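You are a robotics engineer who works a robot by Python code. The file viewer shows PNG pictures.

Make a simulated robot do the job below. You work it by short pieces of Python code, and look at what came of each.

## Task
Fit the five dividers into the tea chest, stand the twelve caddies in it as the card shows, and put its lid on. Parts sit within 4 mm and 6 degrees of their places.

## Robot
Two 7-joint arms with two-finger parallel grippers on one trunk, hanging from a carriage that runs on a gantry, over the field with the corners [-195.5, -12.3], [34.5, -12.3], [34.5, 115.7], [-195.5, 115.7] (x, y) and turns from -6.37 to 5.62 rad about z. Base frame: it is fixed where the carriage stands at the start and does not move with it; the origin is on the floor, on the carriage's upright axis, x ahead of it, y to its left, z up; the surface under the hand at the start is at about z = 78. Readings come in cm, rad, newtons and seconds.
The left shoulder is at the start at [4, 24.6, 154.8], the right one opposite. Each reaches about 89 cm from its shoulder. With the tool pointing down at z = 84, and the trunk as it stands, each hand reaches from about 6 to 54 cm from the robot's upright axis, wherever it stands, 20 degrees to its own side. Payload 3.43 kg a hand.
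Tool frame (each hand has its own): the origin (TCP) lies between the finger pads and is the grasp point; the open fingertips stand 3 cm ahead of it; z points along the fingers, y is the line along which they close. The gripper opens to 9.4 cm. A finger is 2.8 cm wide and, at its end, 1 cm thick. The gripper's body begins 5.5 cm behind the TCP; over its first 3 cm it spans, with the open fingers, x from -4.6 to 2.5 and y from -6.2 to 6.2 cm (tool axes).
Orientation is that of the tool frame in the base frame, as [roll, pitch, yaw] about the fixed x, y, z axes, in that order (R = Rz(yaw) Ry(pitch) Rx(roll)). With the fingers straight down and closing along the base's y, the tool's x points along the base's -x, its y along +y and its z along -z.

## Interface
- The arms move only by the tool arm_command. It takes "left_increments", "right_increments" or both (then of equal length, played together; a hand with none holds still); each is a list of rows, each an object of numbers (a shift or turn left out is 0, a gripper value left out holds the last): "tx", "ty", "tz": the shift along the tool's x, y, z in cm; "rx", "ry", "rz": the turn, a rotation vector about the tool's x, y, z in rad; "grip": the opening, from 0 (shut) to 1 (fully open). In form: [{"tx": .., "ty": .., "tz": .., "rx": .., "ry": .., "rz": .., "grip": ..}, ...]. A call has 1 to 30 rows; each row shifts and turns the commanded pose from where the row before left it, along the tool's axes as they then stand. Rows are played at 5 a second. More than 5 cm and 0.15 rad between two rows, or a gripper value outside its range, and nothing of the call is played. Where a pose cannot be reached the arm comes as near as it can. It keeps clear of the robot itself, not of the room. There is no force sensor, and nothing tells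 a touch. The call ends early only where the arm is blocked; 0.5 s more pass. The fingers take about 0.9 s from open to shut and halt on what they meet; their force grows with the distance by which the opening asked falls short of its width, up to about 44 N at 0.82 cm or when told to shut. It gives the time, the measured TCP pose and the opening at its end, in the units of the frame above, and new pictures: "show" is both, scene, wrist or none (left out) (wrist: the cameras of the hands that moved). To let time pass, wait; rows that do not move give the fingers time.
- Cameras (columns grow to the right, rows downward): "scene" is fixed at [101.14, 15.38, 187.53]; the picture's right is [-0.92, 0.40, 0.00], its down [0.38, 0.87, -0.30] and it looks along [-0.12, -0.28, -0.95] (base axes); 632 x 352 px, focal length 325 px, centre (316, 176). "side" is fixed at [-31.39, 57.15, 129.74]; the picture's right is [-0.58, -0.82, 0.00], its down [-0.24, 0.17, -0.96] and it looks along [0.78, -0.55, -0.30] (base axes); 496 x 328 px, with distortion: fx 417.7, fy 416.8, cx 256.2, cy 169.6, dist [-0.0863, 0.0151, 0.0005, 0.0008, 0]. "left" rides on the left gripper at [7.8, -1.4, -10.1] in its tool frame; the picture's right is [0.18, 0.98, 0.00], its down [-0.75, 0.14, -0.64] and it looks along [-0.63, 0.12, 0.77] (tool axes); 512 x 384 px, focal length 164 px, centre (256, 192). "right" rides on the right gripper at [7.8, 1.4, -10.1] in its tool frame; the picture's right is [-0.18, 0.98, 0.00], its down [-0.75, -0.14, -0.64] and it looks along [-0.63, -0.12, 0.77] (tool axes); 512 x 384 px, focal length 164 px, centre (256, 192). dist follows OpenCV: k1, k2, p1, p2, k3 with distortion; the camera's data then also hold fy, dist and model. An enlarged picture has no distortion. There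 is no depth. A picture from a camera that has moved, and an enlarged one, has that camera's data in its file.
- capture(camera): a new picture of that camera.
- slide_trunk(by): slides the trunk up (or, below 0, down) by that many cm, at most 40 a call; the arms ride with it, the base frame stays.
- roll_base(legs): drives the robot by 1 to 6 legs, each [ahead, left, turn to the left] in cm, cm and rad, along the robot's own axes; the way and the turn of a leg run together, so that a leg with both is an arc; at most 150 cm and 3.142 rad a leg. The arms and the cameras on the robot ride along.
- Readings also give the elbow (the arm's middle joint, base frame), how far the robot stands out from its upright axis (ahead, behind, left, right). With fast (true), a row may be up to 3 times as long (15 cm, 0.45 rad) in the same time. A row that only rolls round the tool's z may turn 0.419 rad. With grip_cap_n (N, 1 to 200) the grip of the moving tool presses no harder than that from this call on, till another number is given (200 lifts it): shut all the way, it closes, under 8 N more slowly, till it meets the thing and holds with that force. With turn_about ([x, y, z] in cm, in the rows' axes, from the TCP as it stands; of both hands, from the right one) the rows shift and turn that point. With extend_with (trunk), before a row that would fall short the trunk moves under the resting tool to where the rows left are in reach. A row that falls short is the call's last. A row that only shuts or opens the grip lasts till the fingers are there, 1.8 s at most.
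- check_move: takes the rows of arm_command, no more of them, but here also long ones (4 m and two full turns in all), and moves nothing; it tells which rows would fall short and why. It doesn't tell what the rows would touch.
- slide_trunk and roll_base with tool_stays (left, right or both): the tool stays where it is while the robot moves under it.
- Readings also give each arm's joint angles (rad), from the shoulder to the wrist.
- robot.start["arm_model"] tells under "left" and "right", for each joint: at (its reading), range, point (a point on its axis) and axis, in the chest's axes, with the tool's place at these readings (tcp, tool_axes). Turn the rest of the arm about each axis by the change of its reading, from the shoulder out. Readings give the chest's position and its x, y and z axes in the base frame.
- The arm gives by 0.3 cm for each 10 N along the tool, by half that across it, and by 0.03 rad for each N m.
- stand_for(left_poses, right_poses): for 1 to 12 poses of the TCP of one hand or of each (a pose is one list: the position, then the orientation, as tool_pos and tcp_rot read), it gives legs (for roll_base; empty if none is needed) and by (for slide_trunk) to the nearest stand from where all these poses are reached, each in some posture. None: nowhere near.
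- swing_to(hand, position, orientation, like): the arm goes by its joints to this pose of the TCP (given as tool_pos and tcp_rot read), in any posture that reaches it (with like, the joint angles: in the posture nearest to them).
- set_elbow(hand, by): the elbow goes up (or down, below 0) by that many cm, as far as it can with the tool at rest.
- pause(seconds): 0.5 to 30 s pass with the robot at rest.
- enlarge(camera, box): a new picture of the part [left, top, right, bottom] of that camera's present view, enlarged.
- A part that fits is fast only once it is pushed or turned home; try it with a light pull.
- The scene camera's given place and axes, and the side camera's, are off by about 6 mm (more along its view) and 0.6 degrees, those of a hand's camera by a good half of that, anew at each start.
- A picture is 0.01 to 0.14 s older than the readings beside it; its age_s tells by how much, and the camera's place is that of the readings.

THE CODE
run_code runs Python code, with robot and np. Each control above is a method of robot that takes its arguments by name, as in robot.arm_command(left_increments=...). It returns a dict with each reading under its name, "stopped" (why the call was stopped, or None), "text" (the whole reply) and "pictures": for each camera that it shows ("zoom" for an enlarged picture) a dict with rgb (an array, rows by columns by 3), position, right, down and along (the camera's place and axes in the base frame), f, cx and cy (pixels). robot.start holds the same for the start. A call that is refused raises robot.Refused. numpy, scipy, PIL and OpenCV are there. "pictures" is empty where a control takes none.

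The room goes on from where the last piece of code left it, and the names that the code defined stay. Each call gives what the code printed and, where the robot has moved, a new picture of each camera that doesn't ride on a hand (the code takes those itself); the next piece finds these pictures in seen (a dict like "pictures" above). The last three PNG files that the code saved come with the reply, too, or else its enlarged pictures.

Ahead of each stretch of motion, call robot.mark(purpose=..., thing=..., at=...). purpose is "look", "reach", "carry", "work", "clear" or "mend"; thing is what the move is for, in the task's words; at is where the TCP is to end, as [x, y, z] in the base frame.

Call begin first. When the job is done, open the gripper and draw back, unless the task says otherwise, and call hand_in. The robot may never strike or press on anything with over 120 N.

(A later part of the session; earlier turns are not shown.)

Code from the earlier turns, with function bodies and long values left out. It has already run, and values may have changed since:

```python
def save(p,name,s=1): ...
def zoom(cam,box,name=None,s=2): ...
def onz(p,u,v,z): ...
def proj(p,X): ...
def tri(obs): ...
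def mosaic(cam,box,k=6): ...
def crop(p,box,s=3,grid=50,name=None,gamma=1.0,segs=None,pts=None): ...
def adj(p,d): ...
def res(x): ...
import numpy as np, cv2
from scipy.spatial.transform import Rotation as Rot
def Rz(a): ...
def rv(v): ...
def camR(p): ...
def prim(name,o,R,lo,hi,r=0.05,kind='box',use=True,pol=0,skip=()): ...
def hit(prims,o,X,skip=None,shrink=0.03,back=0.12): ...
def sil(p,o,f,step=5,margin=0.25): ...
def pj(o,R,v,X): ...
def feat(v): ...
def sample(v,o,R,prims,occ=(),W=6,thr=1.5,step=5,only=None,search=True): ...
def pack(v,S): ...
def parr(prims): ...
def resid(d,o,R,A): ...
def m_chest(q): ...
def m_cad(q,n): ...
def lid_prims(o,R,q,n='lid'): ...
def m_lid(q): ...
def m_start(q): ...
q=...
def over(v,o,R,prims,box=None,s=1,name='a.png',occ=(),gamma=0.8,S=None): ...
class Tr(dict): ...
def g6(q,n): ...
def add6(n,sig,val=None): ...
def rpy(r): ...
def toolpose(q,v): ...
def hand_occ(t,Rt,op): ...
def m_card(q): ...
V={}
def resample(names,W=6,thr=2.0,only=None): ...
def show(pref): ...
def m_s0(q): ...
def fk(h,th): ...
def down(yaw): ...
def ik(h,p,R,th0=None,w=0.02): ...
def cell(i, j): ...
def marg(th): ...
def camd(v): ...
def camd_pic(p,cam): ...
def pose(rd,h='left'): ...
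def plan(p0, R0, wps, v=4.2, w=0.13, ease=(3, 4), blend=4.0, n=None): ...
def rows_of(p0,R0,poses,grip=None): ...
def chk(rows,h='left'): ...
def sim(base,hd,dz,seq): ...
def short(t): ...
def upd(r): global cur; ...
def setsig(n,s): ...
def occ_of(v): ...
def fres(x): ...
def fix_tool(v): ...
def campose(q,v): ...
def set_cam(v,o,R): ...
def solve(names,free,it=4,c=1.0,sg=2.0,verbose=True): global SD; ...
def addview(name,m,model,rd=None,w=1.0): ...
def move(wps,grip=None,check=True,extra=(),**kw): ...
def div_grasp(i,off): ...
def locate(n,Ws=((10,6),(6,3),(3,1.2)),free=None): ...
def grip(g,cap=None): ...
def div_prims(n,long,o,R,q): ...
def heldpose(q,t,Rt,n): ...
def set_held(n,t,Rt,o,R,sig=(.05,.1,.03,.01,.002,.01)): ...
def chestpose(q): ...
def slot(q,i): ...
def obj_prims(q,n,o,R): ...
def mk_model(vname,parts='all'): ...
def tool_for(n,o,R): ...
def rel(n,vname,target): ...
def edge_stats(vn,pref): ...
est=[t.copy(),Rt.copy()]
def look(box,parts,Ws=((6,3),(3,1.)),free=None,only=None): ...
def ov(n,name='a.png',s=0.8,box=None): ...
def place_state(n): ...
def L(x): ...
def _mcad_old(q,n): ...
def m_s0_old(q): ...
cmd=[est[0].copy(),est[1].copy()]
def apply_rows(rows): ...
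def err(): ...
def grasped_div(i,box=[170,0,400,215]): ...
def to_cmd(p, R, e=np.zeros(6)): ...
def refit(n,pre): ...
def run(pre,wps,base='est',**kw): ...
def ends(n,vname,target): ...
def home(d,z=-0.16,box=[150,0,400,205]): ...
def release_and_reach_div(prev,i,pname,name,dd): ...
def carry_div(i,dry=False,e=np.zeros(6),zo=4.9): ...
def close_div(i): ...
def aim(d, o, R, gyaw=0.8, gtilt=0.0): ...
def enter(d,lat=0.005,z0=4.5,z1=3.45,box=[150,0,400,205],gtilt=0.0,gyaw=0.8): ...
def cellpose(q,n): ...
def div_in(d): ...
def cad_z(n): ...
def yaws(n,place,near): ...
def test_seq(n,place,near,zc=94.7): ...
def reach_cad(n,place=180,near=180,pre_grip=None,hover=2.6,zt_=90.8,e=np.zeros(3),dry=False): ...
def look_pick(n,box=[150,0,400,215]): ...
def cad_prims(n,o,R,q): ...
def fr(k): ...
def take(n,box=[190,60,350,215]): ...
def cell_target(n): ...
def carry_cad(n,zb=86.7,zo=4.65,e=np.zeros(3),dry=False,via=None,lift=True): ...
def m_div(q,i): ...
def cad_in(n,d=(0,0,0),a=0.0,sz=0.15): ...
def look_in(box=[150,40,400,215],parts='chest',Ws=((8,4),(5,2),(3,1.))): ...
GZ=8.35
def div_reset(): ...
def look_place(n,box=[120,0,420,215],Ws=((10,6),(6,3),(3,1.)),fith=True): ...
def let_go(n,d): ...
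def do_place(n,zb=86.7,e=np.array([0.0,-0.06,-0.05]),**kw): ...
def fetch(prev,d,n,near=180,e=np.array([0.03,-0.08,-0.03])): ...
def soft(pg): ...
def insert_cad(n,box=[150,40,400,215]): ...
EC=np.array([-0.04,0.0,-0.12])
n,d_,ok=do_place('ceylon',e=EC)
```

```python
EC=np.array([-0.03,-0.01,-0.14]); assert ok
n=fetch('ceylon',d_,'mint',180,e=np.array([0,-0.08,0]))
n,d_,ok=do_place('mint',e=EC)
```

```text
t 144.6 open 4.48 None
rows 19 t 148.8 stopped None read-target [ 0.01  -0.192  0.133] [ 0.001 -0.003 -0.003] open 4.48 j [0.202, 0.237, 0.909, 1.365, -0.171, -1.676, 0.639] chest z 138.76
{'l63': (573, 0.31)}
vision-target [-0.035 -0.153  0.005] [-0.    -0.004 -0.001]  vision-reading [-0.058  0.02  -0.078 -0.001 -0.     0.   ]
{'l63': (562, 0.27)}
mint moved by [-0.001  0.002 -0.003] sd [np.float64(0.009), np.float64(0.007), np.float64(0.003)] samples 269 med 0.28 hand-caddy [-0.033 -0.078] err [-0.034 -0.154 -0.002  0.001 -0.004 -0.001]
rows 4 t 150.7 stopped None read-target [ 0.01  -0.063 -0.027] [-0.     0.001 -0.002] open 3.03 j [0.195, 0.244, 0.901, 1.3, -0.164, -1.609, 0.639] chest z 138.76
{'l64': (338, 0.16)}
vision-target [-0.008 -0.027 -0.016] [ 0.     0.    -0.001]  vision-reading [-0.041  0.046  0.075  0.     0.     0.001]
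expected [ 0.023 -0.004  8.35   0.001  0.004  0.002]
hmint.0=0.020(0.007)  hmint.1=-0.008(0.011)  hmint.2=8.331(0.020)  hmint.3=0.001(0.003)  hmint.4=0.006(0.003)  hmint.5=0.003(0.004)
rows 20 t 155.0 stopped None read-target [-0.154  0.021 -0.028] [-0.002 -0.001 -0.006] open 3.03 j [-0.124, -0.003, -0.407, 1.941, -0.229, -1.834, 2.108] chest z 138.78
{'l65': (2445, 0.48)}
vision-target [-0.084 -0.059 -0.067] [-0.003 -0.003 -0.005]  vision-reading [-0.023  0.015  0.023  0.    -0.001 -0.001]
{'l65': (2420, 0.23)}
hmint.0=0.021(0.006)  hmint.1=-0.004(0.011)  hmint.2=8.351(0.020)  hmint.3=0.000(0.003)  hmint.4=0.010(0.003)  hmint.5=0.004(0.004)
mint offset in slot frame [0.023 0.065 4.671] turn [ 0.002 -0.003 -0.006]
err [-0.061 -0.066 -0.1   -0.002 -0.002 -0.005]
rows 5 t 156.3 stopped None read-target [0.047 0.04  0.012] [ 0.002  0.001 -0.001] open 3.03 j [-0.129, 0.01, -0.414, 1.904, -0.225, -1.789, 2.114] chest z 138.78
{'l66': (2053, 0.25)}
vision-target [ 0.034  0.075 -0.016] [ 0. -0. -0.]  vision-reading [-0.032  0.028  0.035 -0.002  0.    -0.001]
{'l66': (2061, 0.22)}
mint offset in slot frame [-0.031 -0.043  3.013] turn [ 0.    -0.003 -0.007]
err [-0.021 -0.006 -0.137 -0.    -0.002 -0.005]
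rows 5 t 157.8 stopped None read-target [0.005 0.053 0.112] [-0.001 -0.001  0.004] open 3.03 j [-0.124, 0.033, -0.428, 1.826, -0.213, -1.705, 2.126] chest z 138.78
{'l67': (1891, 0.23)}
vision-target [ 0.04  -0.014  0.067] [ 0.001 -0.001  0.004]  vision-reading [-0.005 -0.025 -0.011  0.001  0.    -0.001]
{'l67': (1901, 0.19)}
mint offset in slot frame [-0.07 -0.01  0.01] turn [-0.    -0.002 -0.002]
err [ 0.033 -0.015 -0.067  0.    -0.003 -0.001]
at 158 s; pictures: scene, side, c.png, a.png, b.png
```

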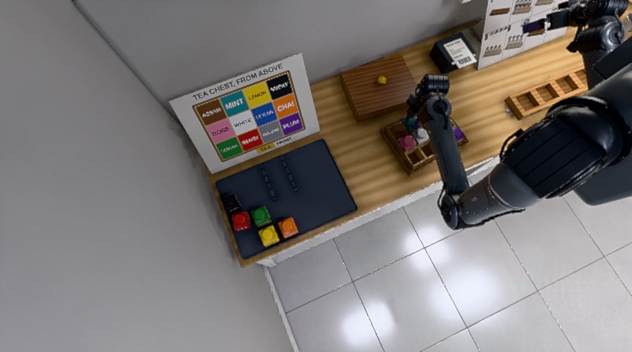

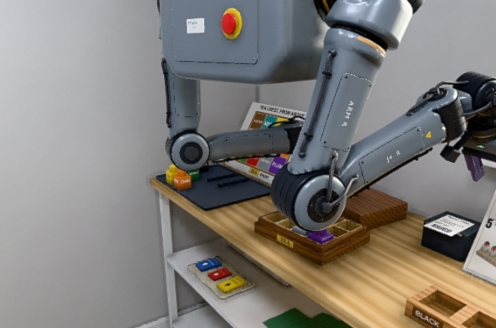

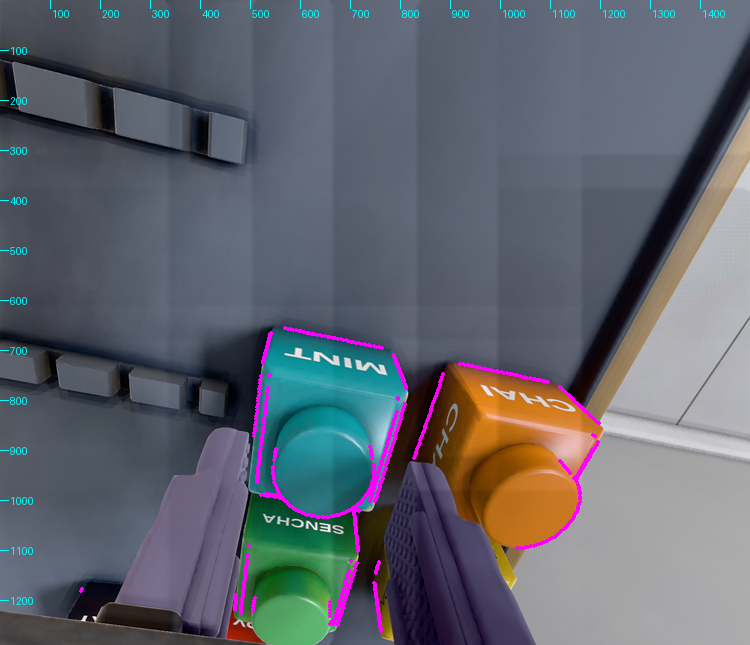

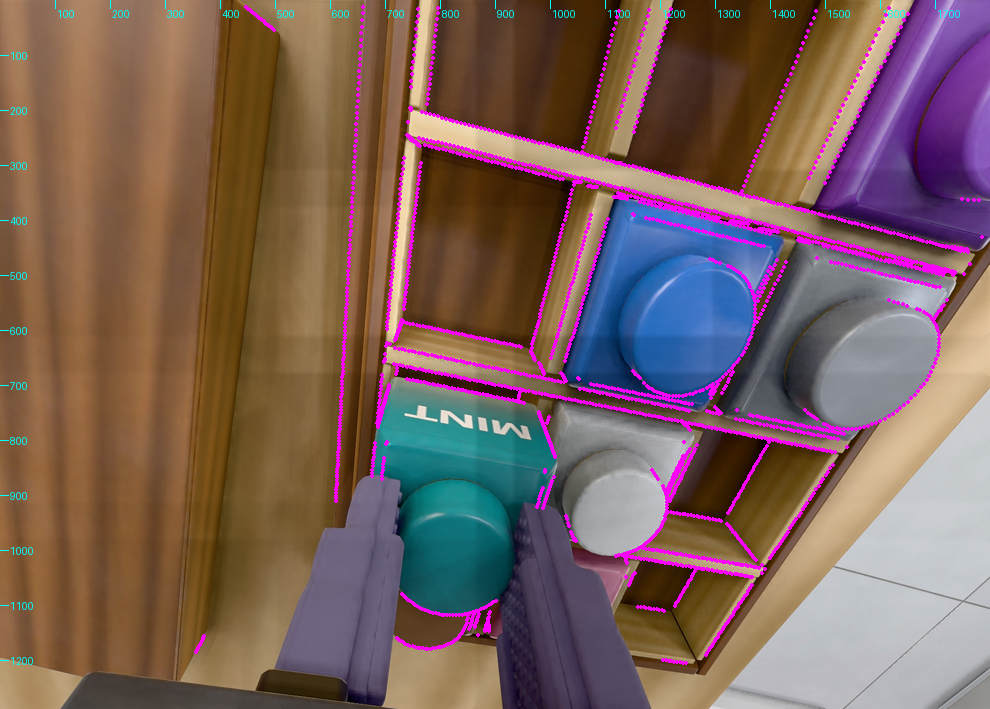

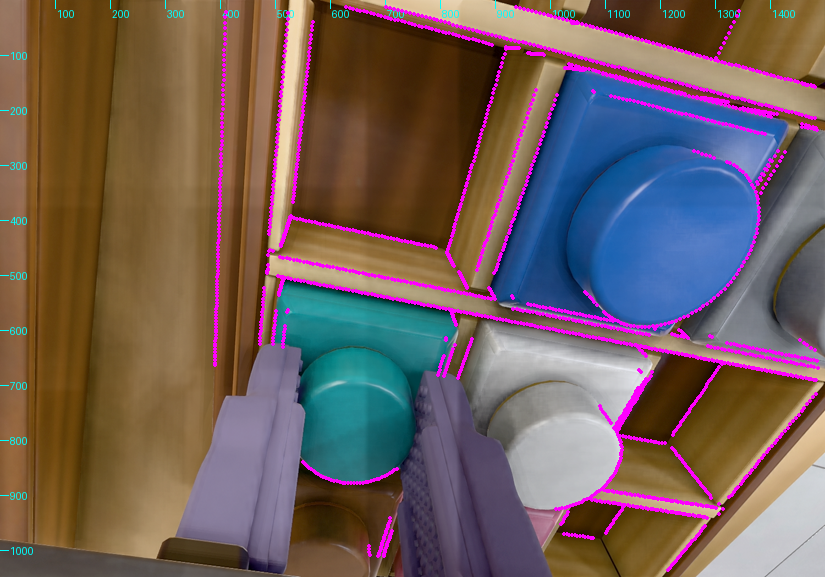

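```python
assert ok
n=fetch('mint',d_,'chai',180,e=np.array([-0.03,-0.12,0]))
n,d_,ok=do_place('chai',e=EC)
```

```text
t 158.5 open 4.44 None
rows 18 t 162.5 stopped None read-target [ 0.081 -0.003 -0.037] [-0.001 -0.001  0.006] open 4.44 j [0.133, 0.18, 1.082, 1.484, -0.243, -1.705, 0.55] chest z 138.78
{'l68': (507, 0.3)}
vision-target [ 0.05  -0.087  0.021] [-0.003 -0.002  0.008]  vision-reading [-0.005 -0.05   0.083 -0.001 -0.001  0.001]
{'l68': (478, 0.27)}
chai moved by [0.008 0.011 0.003] sd [np.float64(0.012), np.float64(0.01), np.float64(0.003)] samples 276 med 0.31 hand-caddy [0.077 0.028] err [ 0.056 -0.082  0.026 -0.003 -0.002  0.007]
rows 4 t 164.4 stopped None read-target [-0.102  0.049 -0.047] [ 0.004  0.002 -0.01 ] open 3.07 j [0.119, 0.183, 1.068, 1.422, -0.236, -1.641, 0.552] chest z 138.78
{'l69': (220, 0.12)}
vision-target [-0.009  0.036 -0.126] [ 0.003  0.001 -0.009]  vision-reading [-0.015 -0.028 -0.019 -0.     0.    -0.   ]
expected [ 0.014  0.019  8.35  -0.003  0.002  0.004]
hchai.0=-0.067(0.006)  hchai.1=-0.003(0.011)  hchai.2=8.295(0.020)  hchai.3=-0.001(0.003)  hchai.4=0.005(0.003)  hchai.5=-0.003(0.004)
rows 23 t 169.3 stopped None read-target [ 0.019 -0.17  -0.062] [ 0.003  0.    -0.001] open 3.07 j [-0.096, -0.005, -0.73, 1.894, -0.269, -1.838, 2.47] chest z 138.89
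{'l70': (1192, 0.31)}
vision-target [ 0.086 -0.12  -0.106] [ 0.003 -0.001  0.001]  vision-reading [ 0.012 -0.006 -0.017 -0.    -0.001  0.001]
{'l70': (1175, 0.17)}
hchai.0=-0.070(0.007)  hchai.1=-0.002(0.012)  hchai.2=8.317(0.020)  hchai.3=0.000(0.003)  hchai.4=0.007(0.003)  hchai.5=-0.003(0.004)
chai offset in slot frame [-0.119  0.088  4.659] turn [-0.002 -0.002  0.   ]
err [ 0.091 -0.114 -0.108  0.003 -0.     0.   ]
rows 5 t 170.8 stopped None read-target [-0.092 -0.118  0.056] [ 0.     0.001 -0.001] open 3.07 j [-0.093, 0.009, -0.74, 1.859, -0.264, -1.796, 2.478] chest z 138.89
{'l71': (1100, 0.19)}
vision-target [-0.01   0.011  0.111] [-0. -0.  0.]  vision-reading [ 0.035  0.013  0.036 -0.    -0.     0.   ]
{'l71': (1094, 0.18)}
chai offset in slot frame [-0.036  0.03   3.16 ] turn [-0.002 -0.001  0.   ]
err [ 0.083 -0.099  0.002  0.003 -0.     0.   ]
rows 5 t 172.1 stopped None read-target [ 0.068 -0.023  0.066] [ 0.     0.001 -0.001] open 3.07 j [-0.08, 0.033, -0.757, 1.778, -0.251, -1.705, 2.489] chest z 138.9
{'l72': (897, 0.29)}
vision-target [ 0.053 -0.016  0.05 ] [-0.  0. -0.]  vision-reading [-0.047 -0.023  0.003 -0.001  0.001 -0.001]
{'l72': (894, 0.24)}
chai offset in slot frame [-0.065  0.04  -0.01 ] turn [-0.002 -0.002  0.   ]
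err [ 0.136 -0.112  0.052  0.003 -0.     0.001]
at 172 s; pictures: scene, side, c.png, a.png, b.png
```

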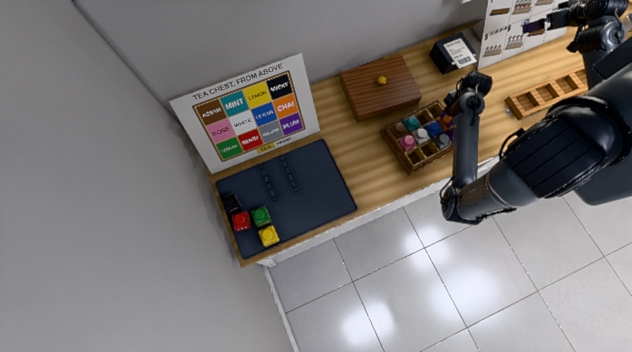

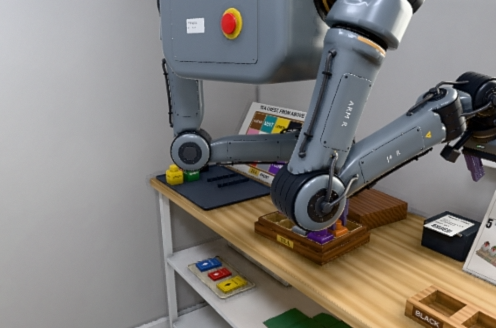

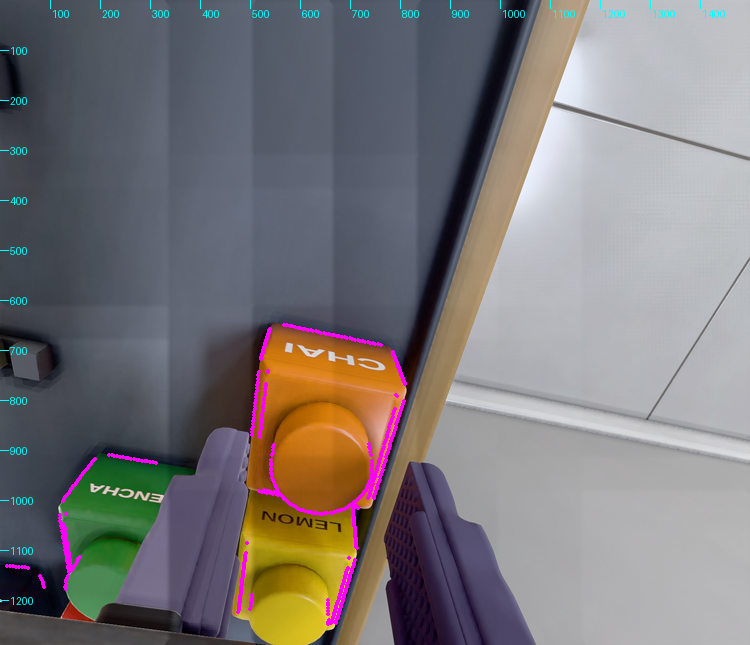

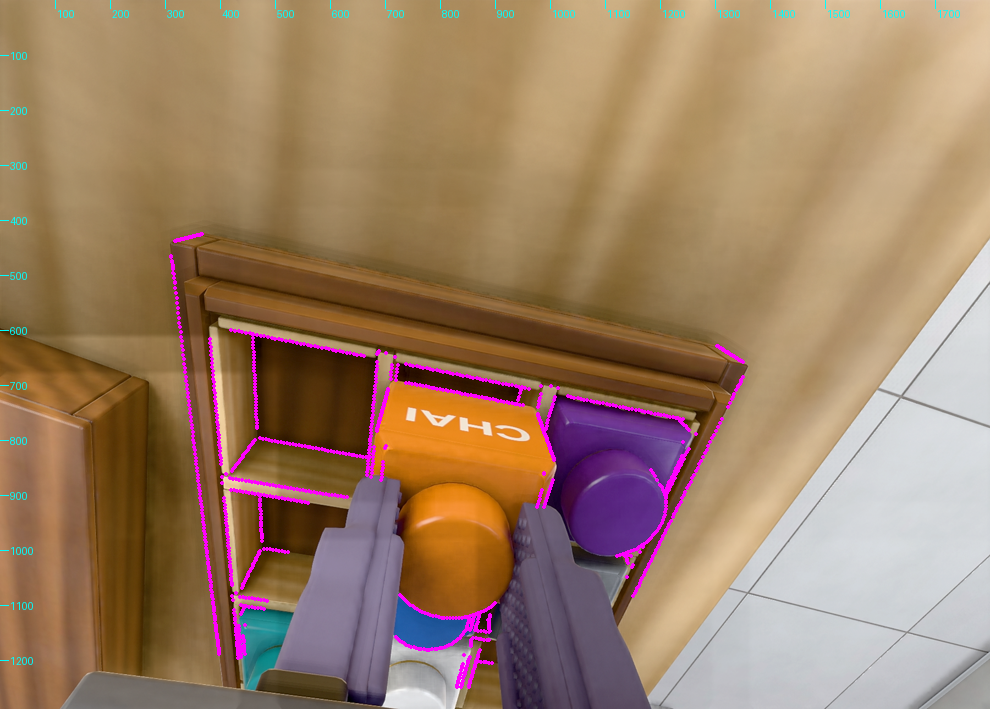

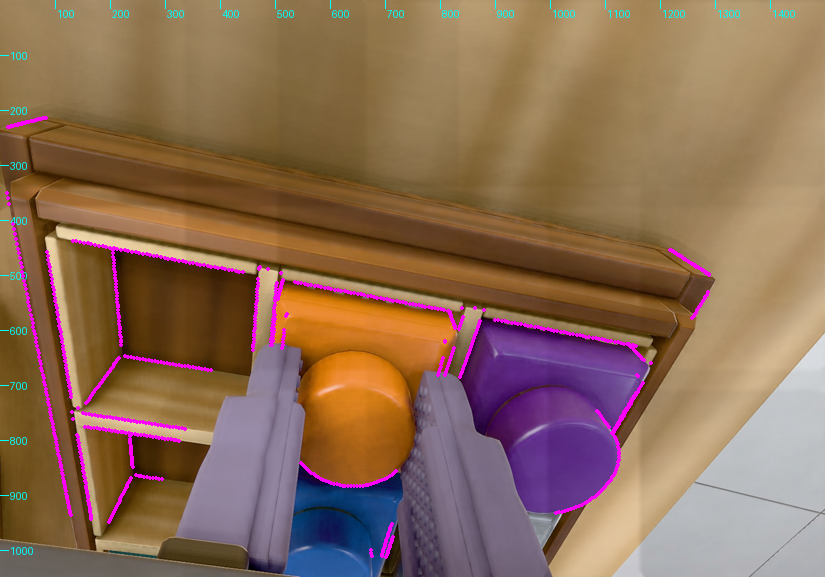

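```python
assert ok
n=fetch('chai',d_,'lemon',180,e=np.array([0.0,-0.1,0]))
n,d_,ok=do_place('lemon',e=np.array([0.0,-0.05,-0.12]))
```

```text
t 173.2 open 4.47 None
rows 22 t 178.1 stopped None read-target [ 0.035 -0.092  0.033] [0.001 0.003 0.   ] open 4.47 j [0.209, 0.375, 1.075, 1.199, -0.195, -1.632, 0.482] chest z 138.85
{'l73': (648, 0.51)}
vision-target [ 0.006 -0.006  0.101] [-0.     0.003  0.002]  vision-reading [-0.037  0.144  0.043 -0.    -0.001  0.001]
{'l73': (620, 0.35)}
lemon moved by [-0.013 -0.022 -0.001] sd [np.float64(0.008), np.float64(0.008), np.float64(0.003)] samples 297 med 0.37 hand-caddy [0.028 0.098] err [ 0.015 -0.024  0.082  0.     0.004  0.003]
rows 4 t 179.7 stopped None read-target [-0.031  0.011  0.033] [ 0.    -0.001 -0.002] open 3.03 j [0.204, 0.384, 1.061, 1.124, -0.185, -1.559, 0.483] chest z 138.85
{'l74': (281, 0.12)}
vision-target [ 0.014  0.009 -0.118] [ 0.001 -0.001 -0.002]  vision-reading [-0.024  0.003 -0.001  0.     0.    -0.   ]
expected [-0.025 -0.002  8.35   0.    -0.004  0.004]
hlemon.0=-0.032(0.006)  hlemon.1=-0.007(0.011)  hlemon.2=8.301(0.020)  hlemon.3=0.001(0.002)  hlemon.4=0.001(0.003)  hlemon.5=0.003(0.004)
rows 23 t 184.7 stopped None read-target [-0.131 -0.215 -0.028] [0.003 0.003 0.001] open 3.03 j [-0.068, -0.044, -0.52, 1.866, -0.257, -1.84, 2.253] chest z 138.79
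{'l75': (2171, 0.47)}
vision-target [-0.003 -0.206 -0.019] [0.003 0.003 0.   ]  vision-reading [ 0.057  0.003 -0.011  0.001 -0.    -0.001]
{'l75': (2121, 0.2)}
hlemon.0=-0.036(0.007)  hlemon.1=-0.006(0.012)  hlemon.2=8.308(0.020)  hlemon.3=0.001(0.003)  hlemon.4=0.003(0.003)  hlemon.5=0.004(0.004)
lemon offset in slot frame [0.031 0.129 4.739] turn [-0.003 -0.005  0.   ]
err [ 0.01  -0.206 -0.024  0.003  0.004  0.001]
rows 5 t 186.0 stopped None read-target [0.028 0.146 0.035] [ 0.002 -0.001  0.   ] open 3.03 j [-0.072, -0.026, -0.527, 1.831, -0.251, -1.792, 2.258] chest z 138.79
{'l76': (1972, 0.53)}
vision-target [ 0.108  0.085 -0.01 ] [ 0.001 -0.     0.001]  vision-reading [ 0.024 -0.068  0.002  0.001  0.001 -0.   ]
{'l76': (1942, 0.18)}
lemon offset in slot frame [-0.108 -0.042  3.029] turn [-0.005 -0.005  0.001]
err [ 0.111 -0.117 -0.044  0.005  0.003  0.001]
rows 5 t 187.3 stopped None read-target [-0.171 -0.08   0.135] [-0.002 -0.     0.   ] open 3.03 j [-0.063, -0.005, -0.546, 1.751, -0.239, -1.707, 2.271] chest z 138.79
{'l77': (1732, 0.2)}
vision-target [-0.055 -0.029  0.054] [-0.001  0.001  0.   ]  vision-reading [0.04  0.034 0.008 0.001 0.001 0.   ]
{'l77': (1733, 0.16)}
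lemon offset in slot frame [ 0.02   0.016 -0.003] turn [-0.003 -0.005  0.001]
err [ 0.04  -0.133  0.013  0.003  0.004  0.001]
at 187 s; pictures: scene, side, c.png, a.png, b.png
```

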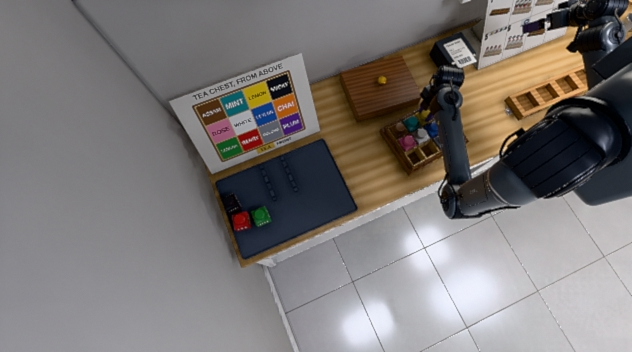

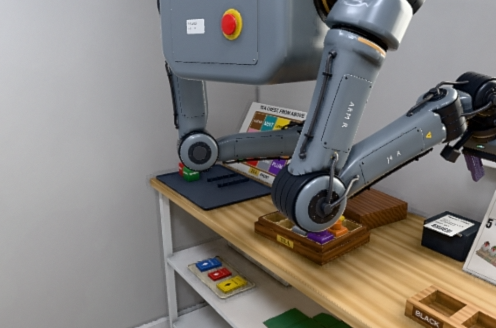

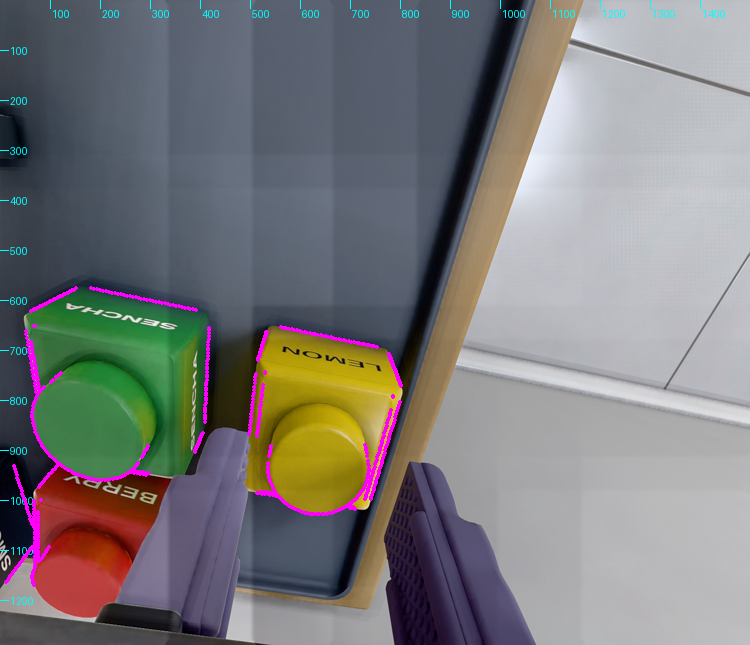

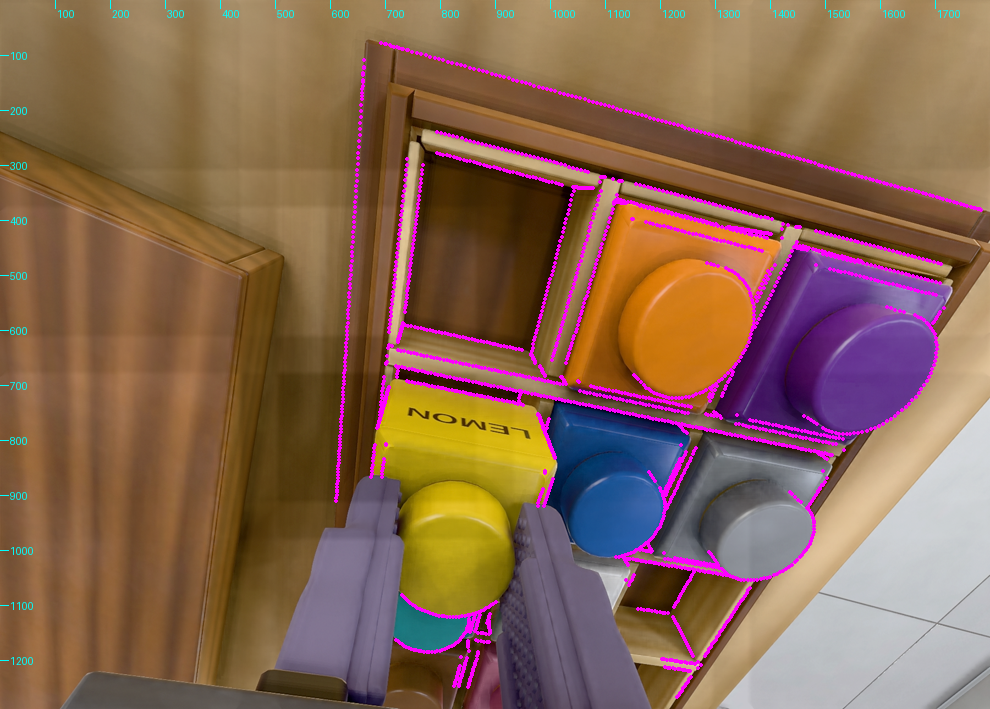

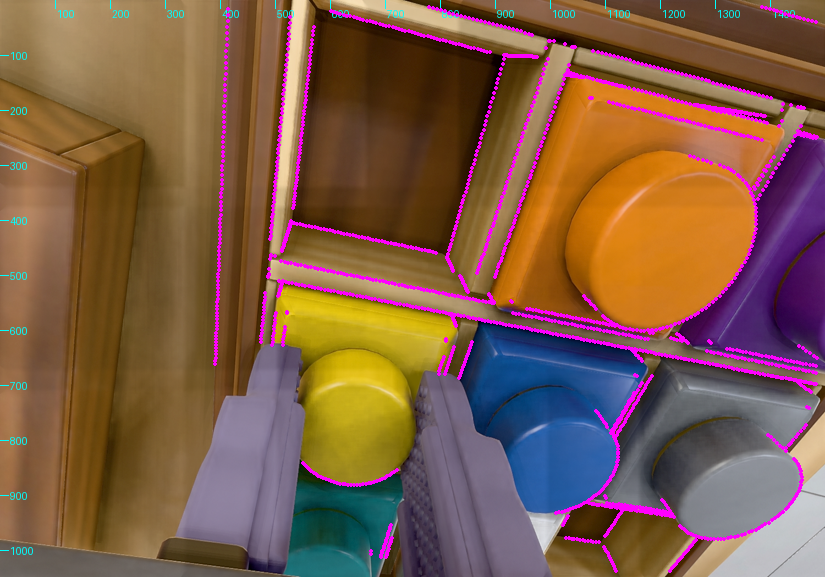

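```python
assert ok
n=fetch('lemon',d_,'sencha',180,e=np.array([0.0,-0.08,0]))
n,d_,ok=do_place('sencha',zb=85.0,e=np.array([0.0,-0.06,-0.1]))
```

```text
t 188.0 open 4.45 None
rows 20 t 192.5 stopped None read-target [0.011 0.025 0.093] [0.002 0.003 0.003] open 4.45 j [0.307, 0.436, 0.93, 1.045, -0.297, -1.58, 0.698] chest z 138.94
{'l78': (458, 0.53)}
vision-target [-0.037  0.04   0.086] [0.    0.002 0.003]  vision-reading [-0.102 -0.004  0.017 -0.001 -0.    -0.001]
{'l78': (433, 0.43)}
sencha moved by [-0.015  0.01  -0.   ] sd [np.float64(0.018), np.float64(0.01), np.float64(0.003)] samples 292 med 0.38 hand-caddy [-0.035  0.114] err [-0.05   0.044  0.079  0.001  0.002  0.003]
rows 4 t 194.5 stopped None read-target [-0.019 -0.113 -0.057] [0.001 0.001 0.   ] open 3.06 j [0.311, 0.456, 0.904, 0.955, -0.279, -1.501, 0.696] chest z 138.94
{'l79': (224, 0.2)}
vision-target [ 0.053 -0.03  -0.035] [0.    0.001 0.001]  vision-reading [ 0.005 -0.009  0.003 -0.    -0.    -0.   ]
expected [-0.014 -0.004  8.35   0.001 -0.002  0.003]
hsencha.0=0.035(0.007)  hsencha.1=-0.007(0.011)  hsencha.2=8.339(0.021)  hsencha.3=-0.001(0.003)  hsencha.4=-0.000(0.003)  hsencha.5=0.004(0.004)
rows 20 t 199.0 stopped None read-target [-0.042 -0.169  0.074] [ 0.006 -0.006 -0.   ] open 3.06 j [-0.48, 0.122, -0.314, 2.251, -0.229, -1.77, 2.051] chest z 138.77
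{'l80': (2123, 0.88)}
vision-target [-0.021 -0.152 -0.016] [ 0.001 -0.007  0.001]  vision-reading [-0.026  0.041 -0.006 -0.005 -0.001 -0.001]
{'l80': (2108, 0.28)}
hsencha.0=0.024(0.006)  hsencha.1=-0.007(0.011)  hsencha.2=8.355(0.020)  hsencha.3=0.000(0.003)  hsencha.4=-0.000(0.003)  hsencha.5=0.004(0.004)
sencha offset in slot frame [-0.03   0.106  4.765] turn [-0.003  0.006  0.002]
err [-0.023 -0.201  0.032  0.004 -0.006  0.002]
rows 5 t 200.3 stopped None read-target [ 0.062 -0.037 -0.102] [ 0.002  0.    -0.002] open 3.06 j [-0.48, 0.138, -0.321, 2.208, -0.227, -1.719, 2.063] chest z 138.77
{'l81': (1485, 0.57)}
vision-target [ 0.033 -0.    -0.001] [ 0.004  0.001 -0.   ]  vision-reading [-0.068  0.016  0.112  0.002 -0.001  0.001]
{'l81': (1358, 0.2)}
sencha offset in slot frame [-0.051  0.011  3.021] turn [-0.004  0.005  0.001]
err [ 0.035 -0.169  0.003  0.006 -0.004  0.001]
rows 5 t 201.6 stopped None read-target [ 0.023 -0.046  0.108] [ 0.    -0.001 -0.003] open 3.06 j [-0.469, 0.168, -0.337, 2.124, -0.22, -1.634, 2.084] chest z 138.77
{'l82': (1365, 0.22)}
vision-target [0.007 0.001 0.056] [-0.001 -0.001 -0.   ]  vision-reading [-0.038 -0.015 -0.019 -0.     0.001  0.001]
{'l82': (1229, 0.17)}
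sencha offset in slot frame [-0.037  0.014  0.005] turn [-0.003  0.006  0.001]
err [ 0.051 -0.15   0.067  0.005 -0.006  0.001]
at 202 s; pictures: scene, side, c.png, a.png, b.png
```

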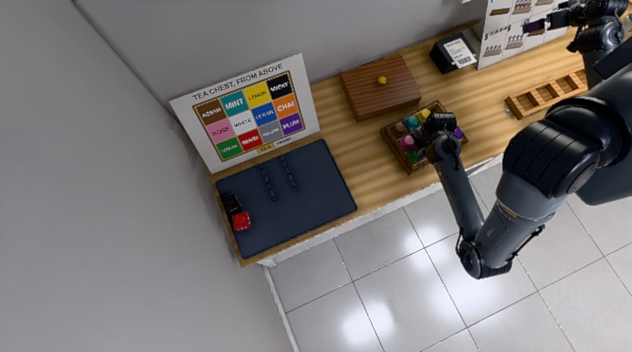

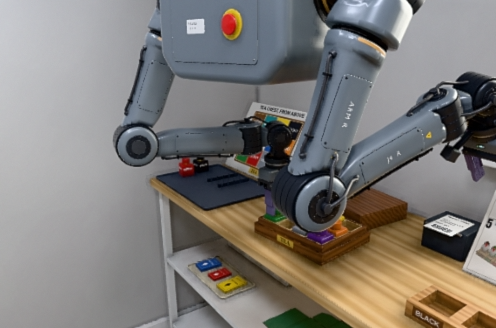

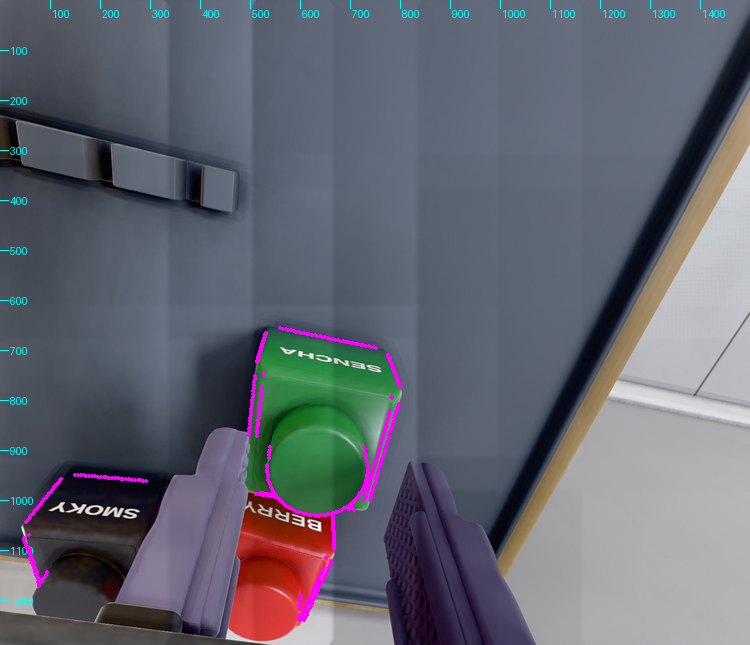

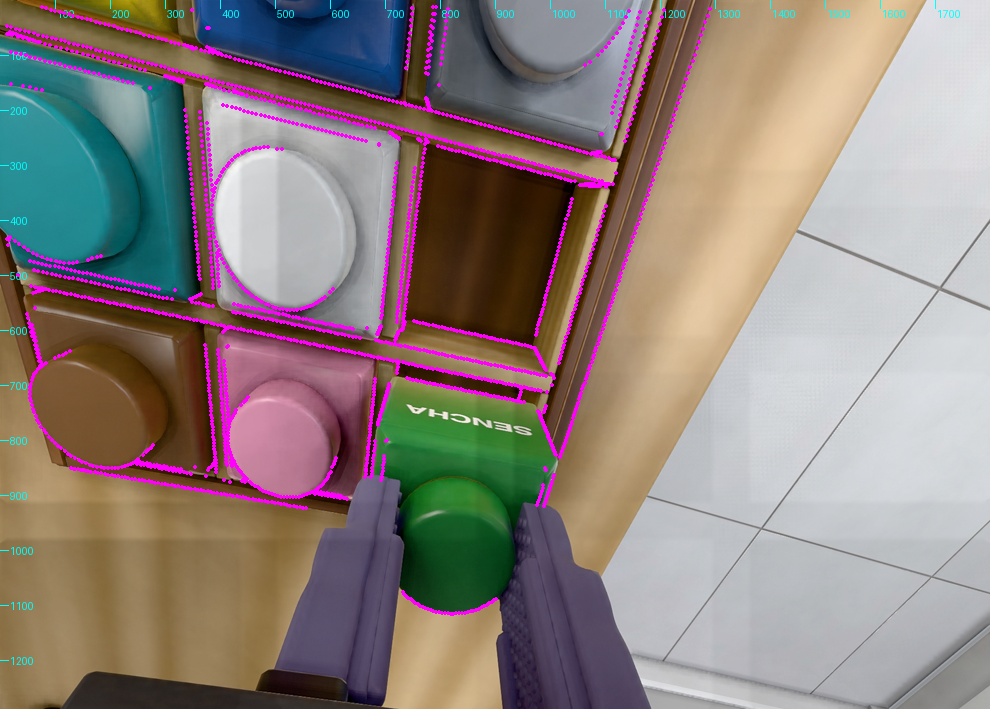

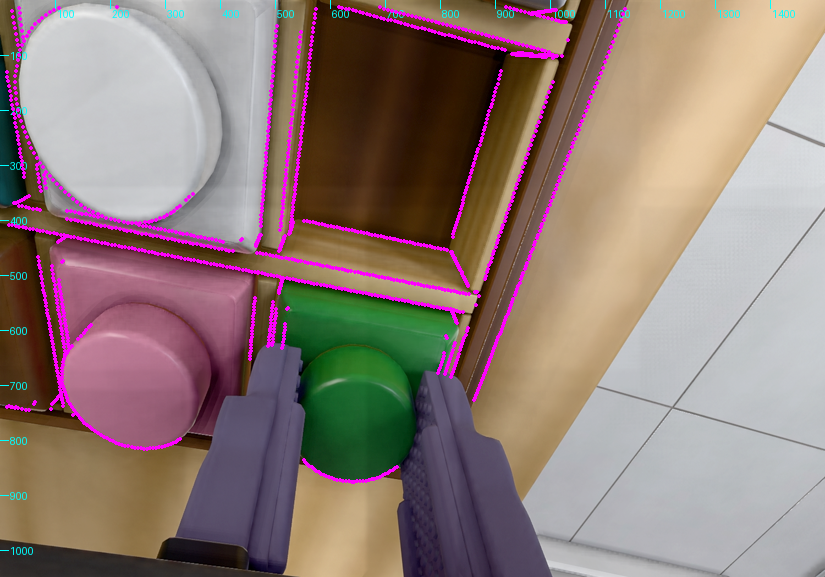

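```python
c1=camd(V['l1'])
print('wall foot',onz(c1,1530/.75,622/.75,0),onz(c1,1795/.75,680/.75,0))
c2=camd(V['l73']); print(onz(c2,930,700,0),onz(c2,1490,805,0))
sc=camd_pic(robot.start['pictures']['scene'],'scene'); print(onz(sc,300,350,0),onz(sc,272,275,0))
for n_,sl in(('berry',6),('smoky',16)):
    y,yp=yaws(n_,180,175); g=np.array([q[n_+'.x'],q[n_+'.y'],cad_z(n_)+GZ+sl]); c=cellpose(q,n_)[0]+[0,0,GZ]
    ps=[(np.r_[cmd[0][:2],91.3],cmd[1]),(g+[0,0,2.3],down(y)),(g,down(y)),(np.r_[g[:2]-[5,0],max(g[2],95)],down(y)),(np.r_[c[:2],95.05],down(yp)),(c,down(yp))]
    print(n_,np.degrees(y),short(chk(rows_of(cmd[0],cmd[1],ps))))
    th,e=ik('left',Rz(-1.398).T@(g-[34.55,12.78,138.8]),Rz(-1.398).T@down(y),th0=[.4,.6,.8,.8,0,-1.5,.5]); print(th,e)
```

```text
wall foot [122.402  58.009   0.   ] [123.336 110.35    0.   ]
[123.335  27.318   0.   ] [122.132  86.833   0.   ]
[122.507  43.299   0.   ] [122.198   2.787   0.   ]
berry 171.4709004065758 ok
[ 0.506  0.623  0.815  0.735  0.042 -1.516  0.228] 1.9470186767280293e-05
smoky 184.81821068657374 ('5 ', 'he shoulder)', '55.2')
[ 0.765  0.704  0.59   0.642  0.052 -1.631  0.546] 1.3469967424295357e-05
at 202 s; pictures: scene, side
```

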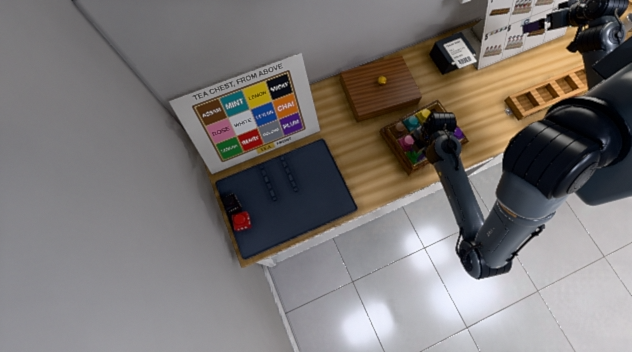

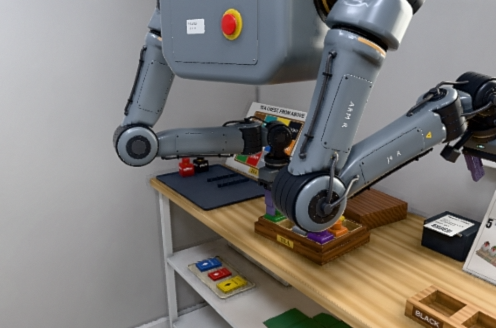

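```python
za=zoom('scene',[60,0,230,190],'a.png',2); zb=zoom('side',[160,0,300,110],'b.png',2)
m=mosaic('scene',[400,95,475,175]); save(m,'c.png',2); MS=m
print(za['rgb'].shape,zb['rgb'].shape)
```

```text
(352, 632, 3) (324, 496, 3)
at 202 s; pictures: a.png, b.png, c.png
```

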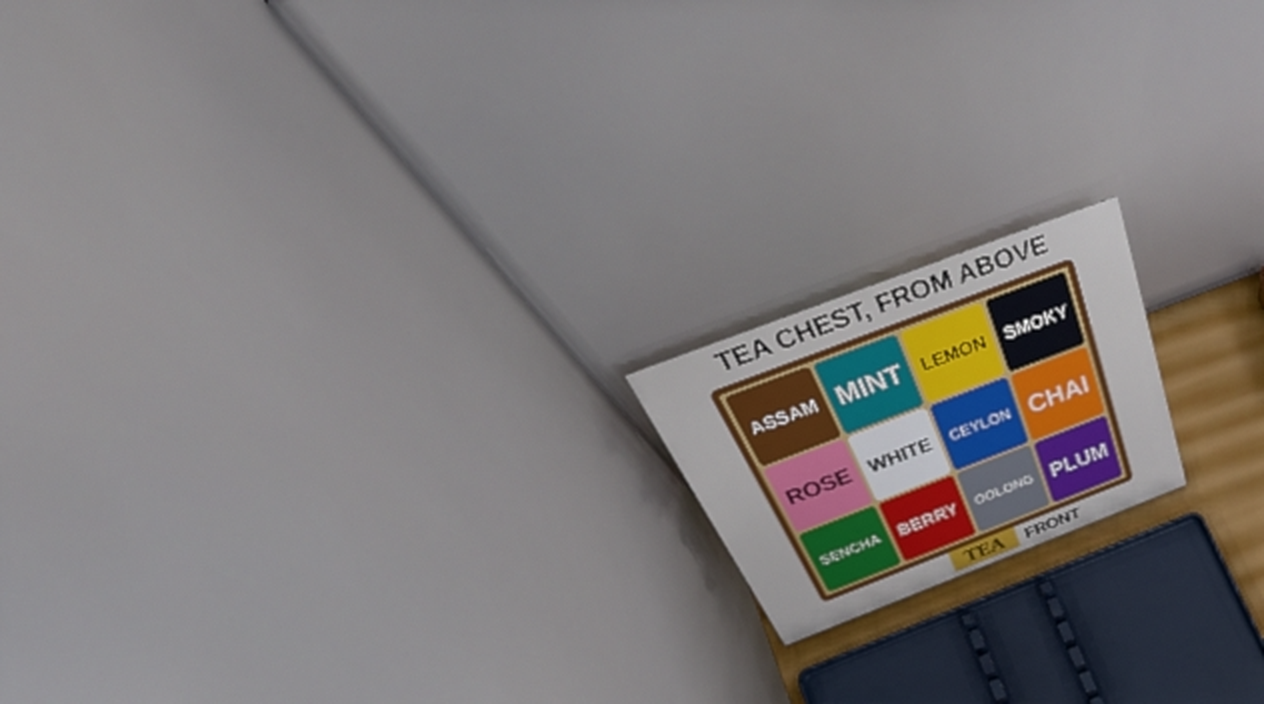

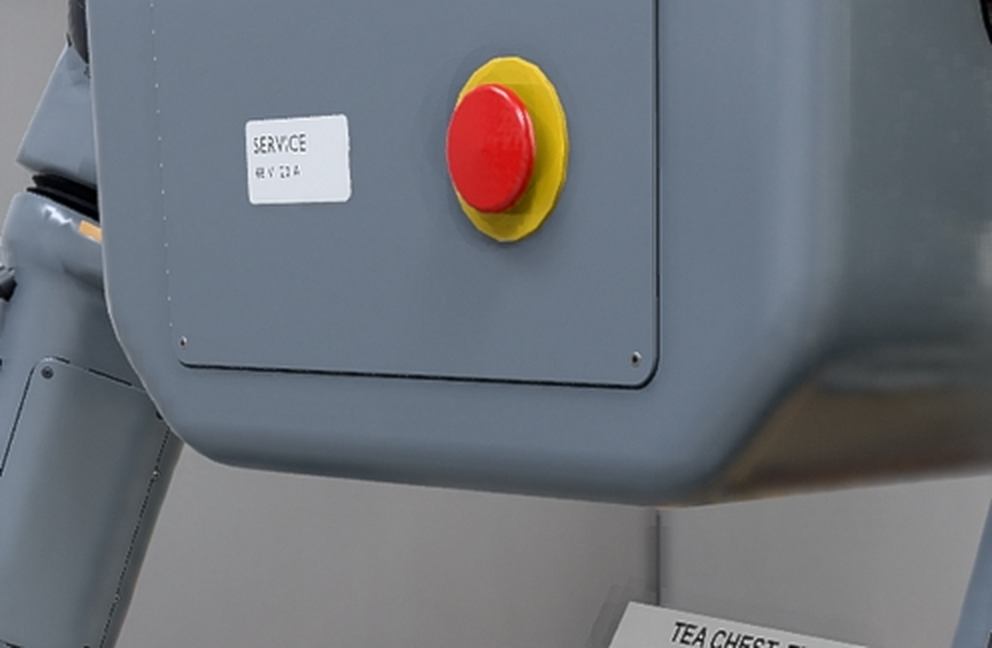

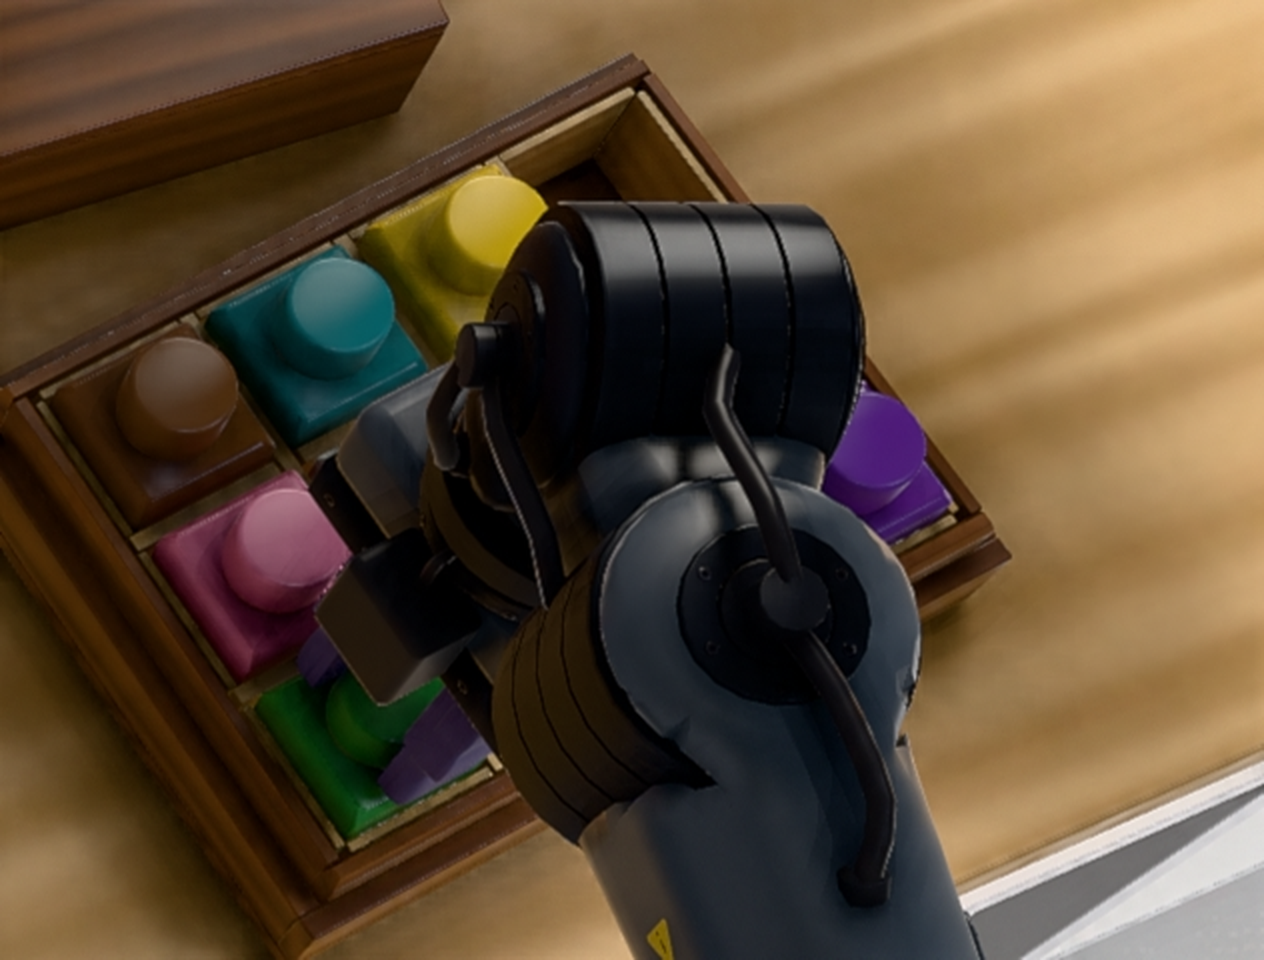

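```python
import inspect
ps=robot.capture(camera='scene')['pictures']['scene']; pd_=robot.capture(camera='side')['pictures']['side']
save(ps,'a.png',2); save(pd_,'b.png',2)
for n in ['berry','smoky']: print(n,[q[n+'.'+k] for k in 'xya'])
print({k:round(v,3) for k,v in q.items() if k.startswith(('cad','c.','ch.','lid','tt','zt','card'))})
```

```text
berry [116.19740850855598, -11.865153081393512, -0.14886087013576213]
smoky [117.41928510641007, -19.076172462753828, 0.08409364053548857]
{'zt': 78.036, 'tt': 0.441, 'ch.x': 45.339, 'ch.y': -14.81, 'ch.a': 0.087, 'ch.Ao': 12.522, 'ch.Bo': 9.776, 'ch.Ho': 3.25, 'ch.Aw': 11.035, 'ch.Bw': 8.29, 'ch.Hl': 5.0, 'ch.tn': 0.299, 'ch.Hn': 4.763, 'ch.Hf': 0.876, 'ch.p': 5.493, 'ch.w': 0.6, 'ch.tl': 0.6, 'ch.rn': 0.078, 'c.a': 2.397, 'c.rc': 1.591, 'c.hb': 4.597, 'c.hc': 6.723, 'c.r': 0.21, 'c.r2': 0.189, 'lid.x': 51.081, 'lid.y': -38.865, 'lid.a': -0.095, 'lid.A': 12.517, 'lid.B': 9.789, 'lid.H': 5.209, 'lid.rk': 1.503, 'lid.Hk': 8.245, 'lid.Hk0': 6.882, 'lid.r': 0.409, 'c.a2': 2.107, 'c.hs': 4.882}
at 202 s; pictures: a.png, b.png
```

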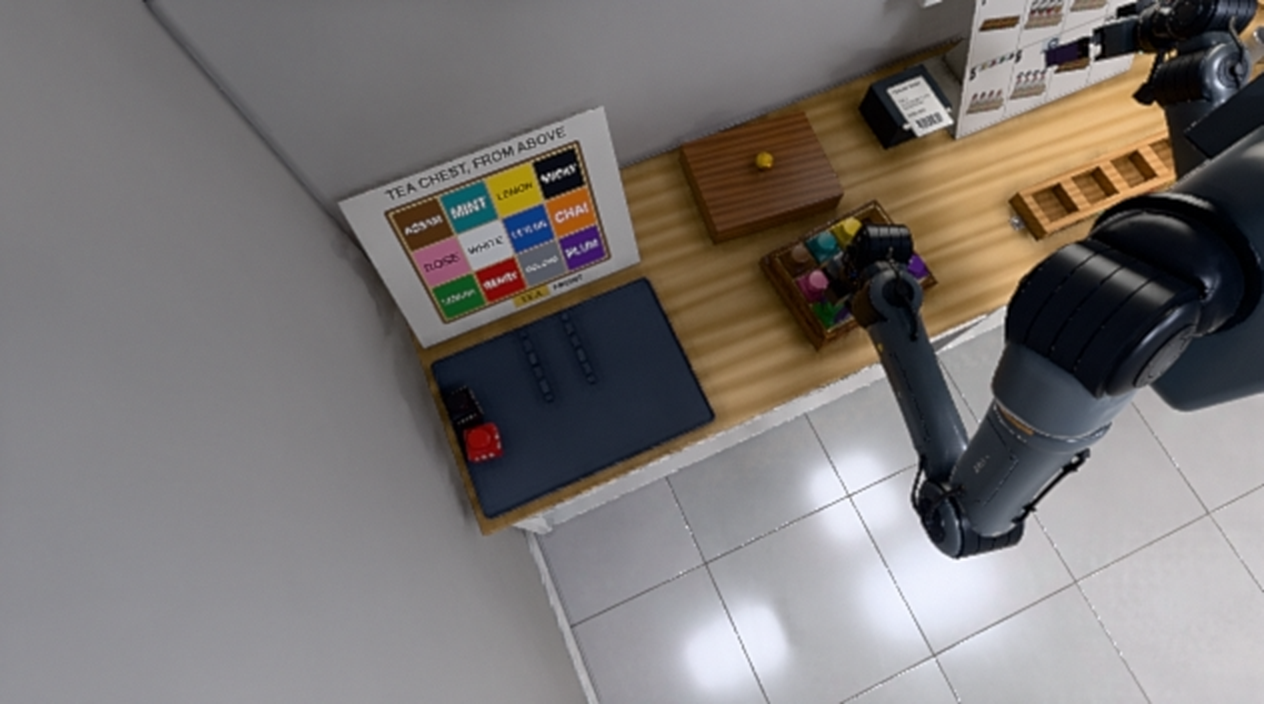

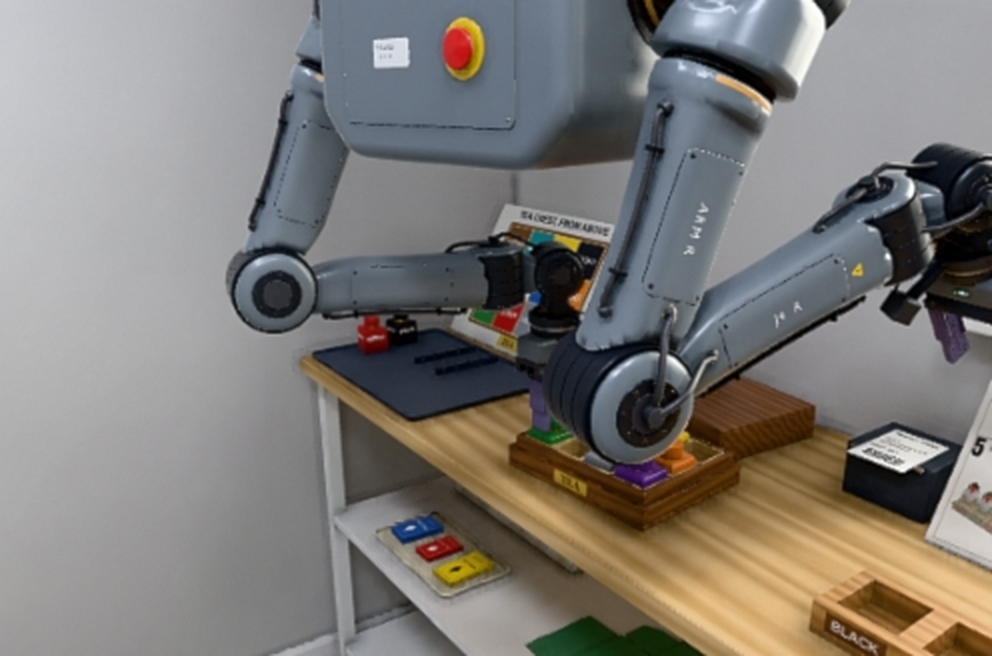

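```python
za=zoom('scene',[60,0,200,130],'a.png',1.5); zb=zoom('side',[230,70,290,115],'b.png',1.5)
print(za['rgb'].shape,zb['rgb'].shape)
print([k for k in q if k.startswith(('scene','side','left','sc','sd'))])
```

```text
(352, 632, 3) (324, 496, 3)
['scene.0', 'scene.1', 'scene.2', 'scene.3', 'scene.4', 'scene.5', 'side.0', 'side.1', 'side.2', 'side.3', 'side.4', 'side.5', 'left.0', 'left.1', 'left.2', 'left.3', 'left.4', 'left.5']
at 202 s; pictures: a.png, b.png
```

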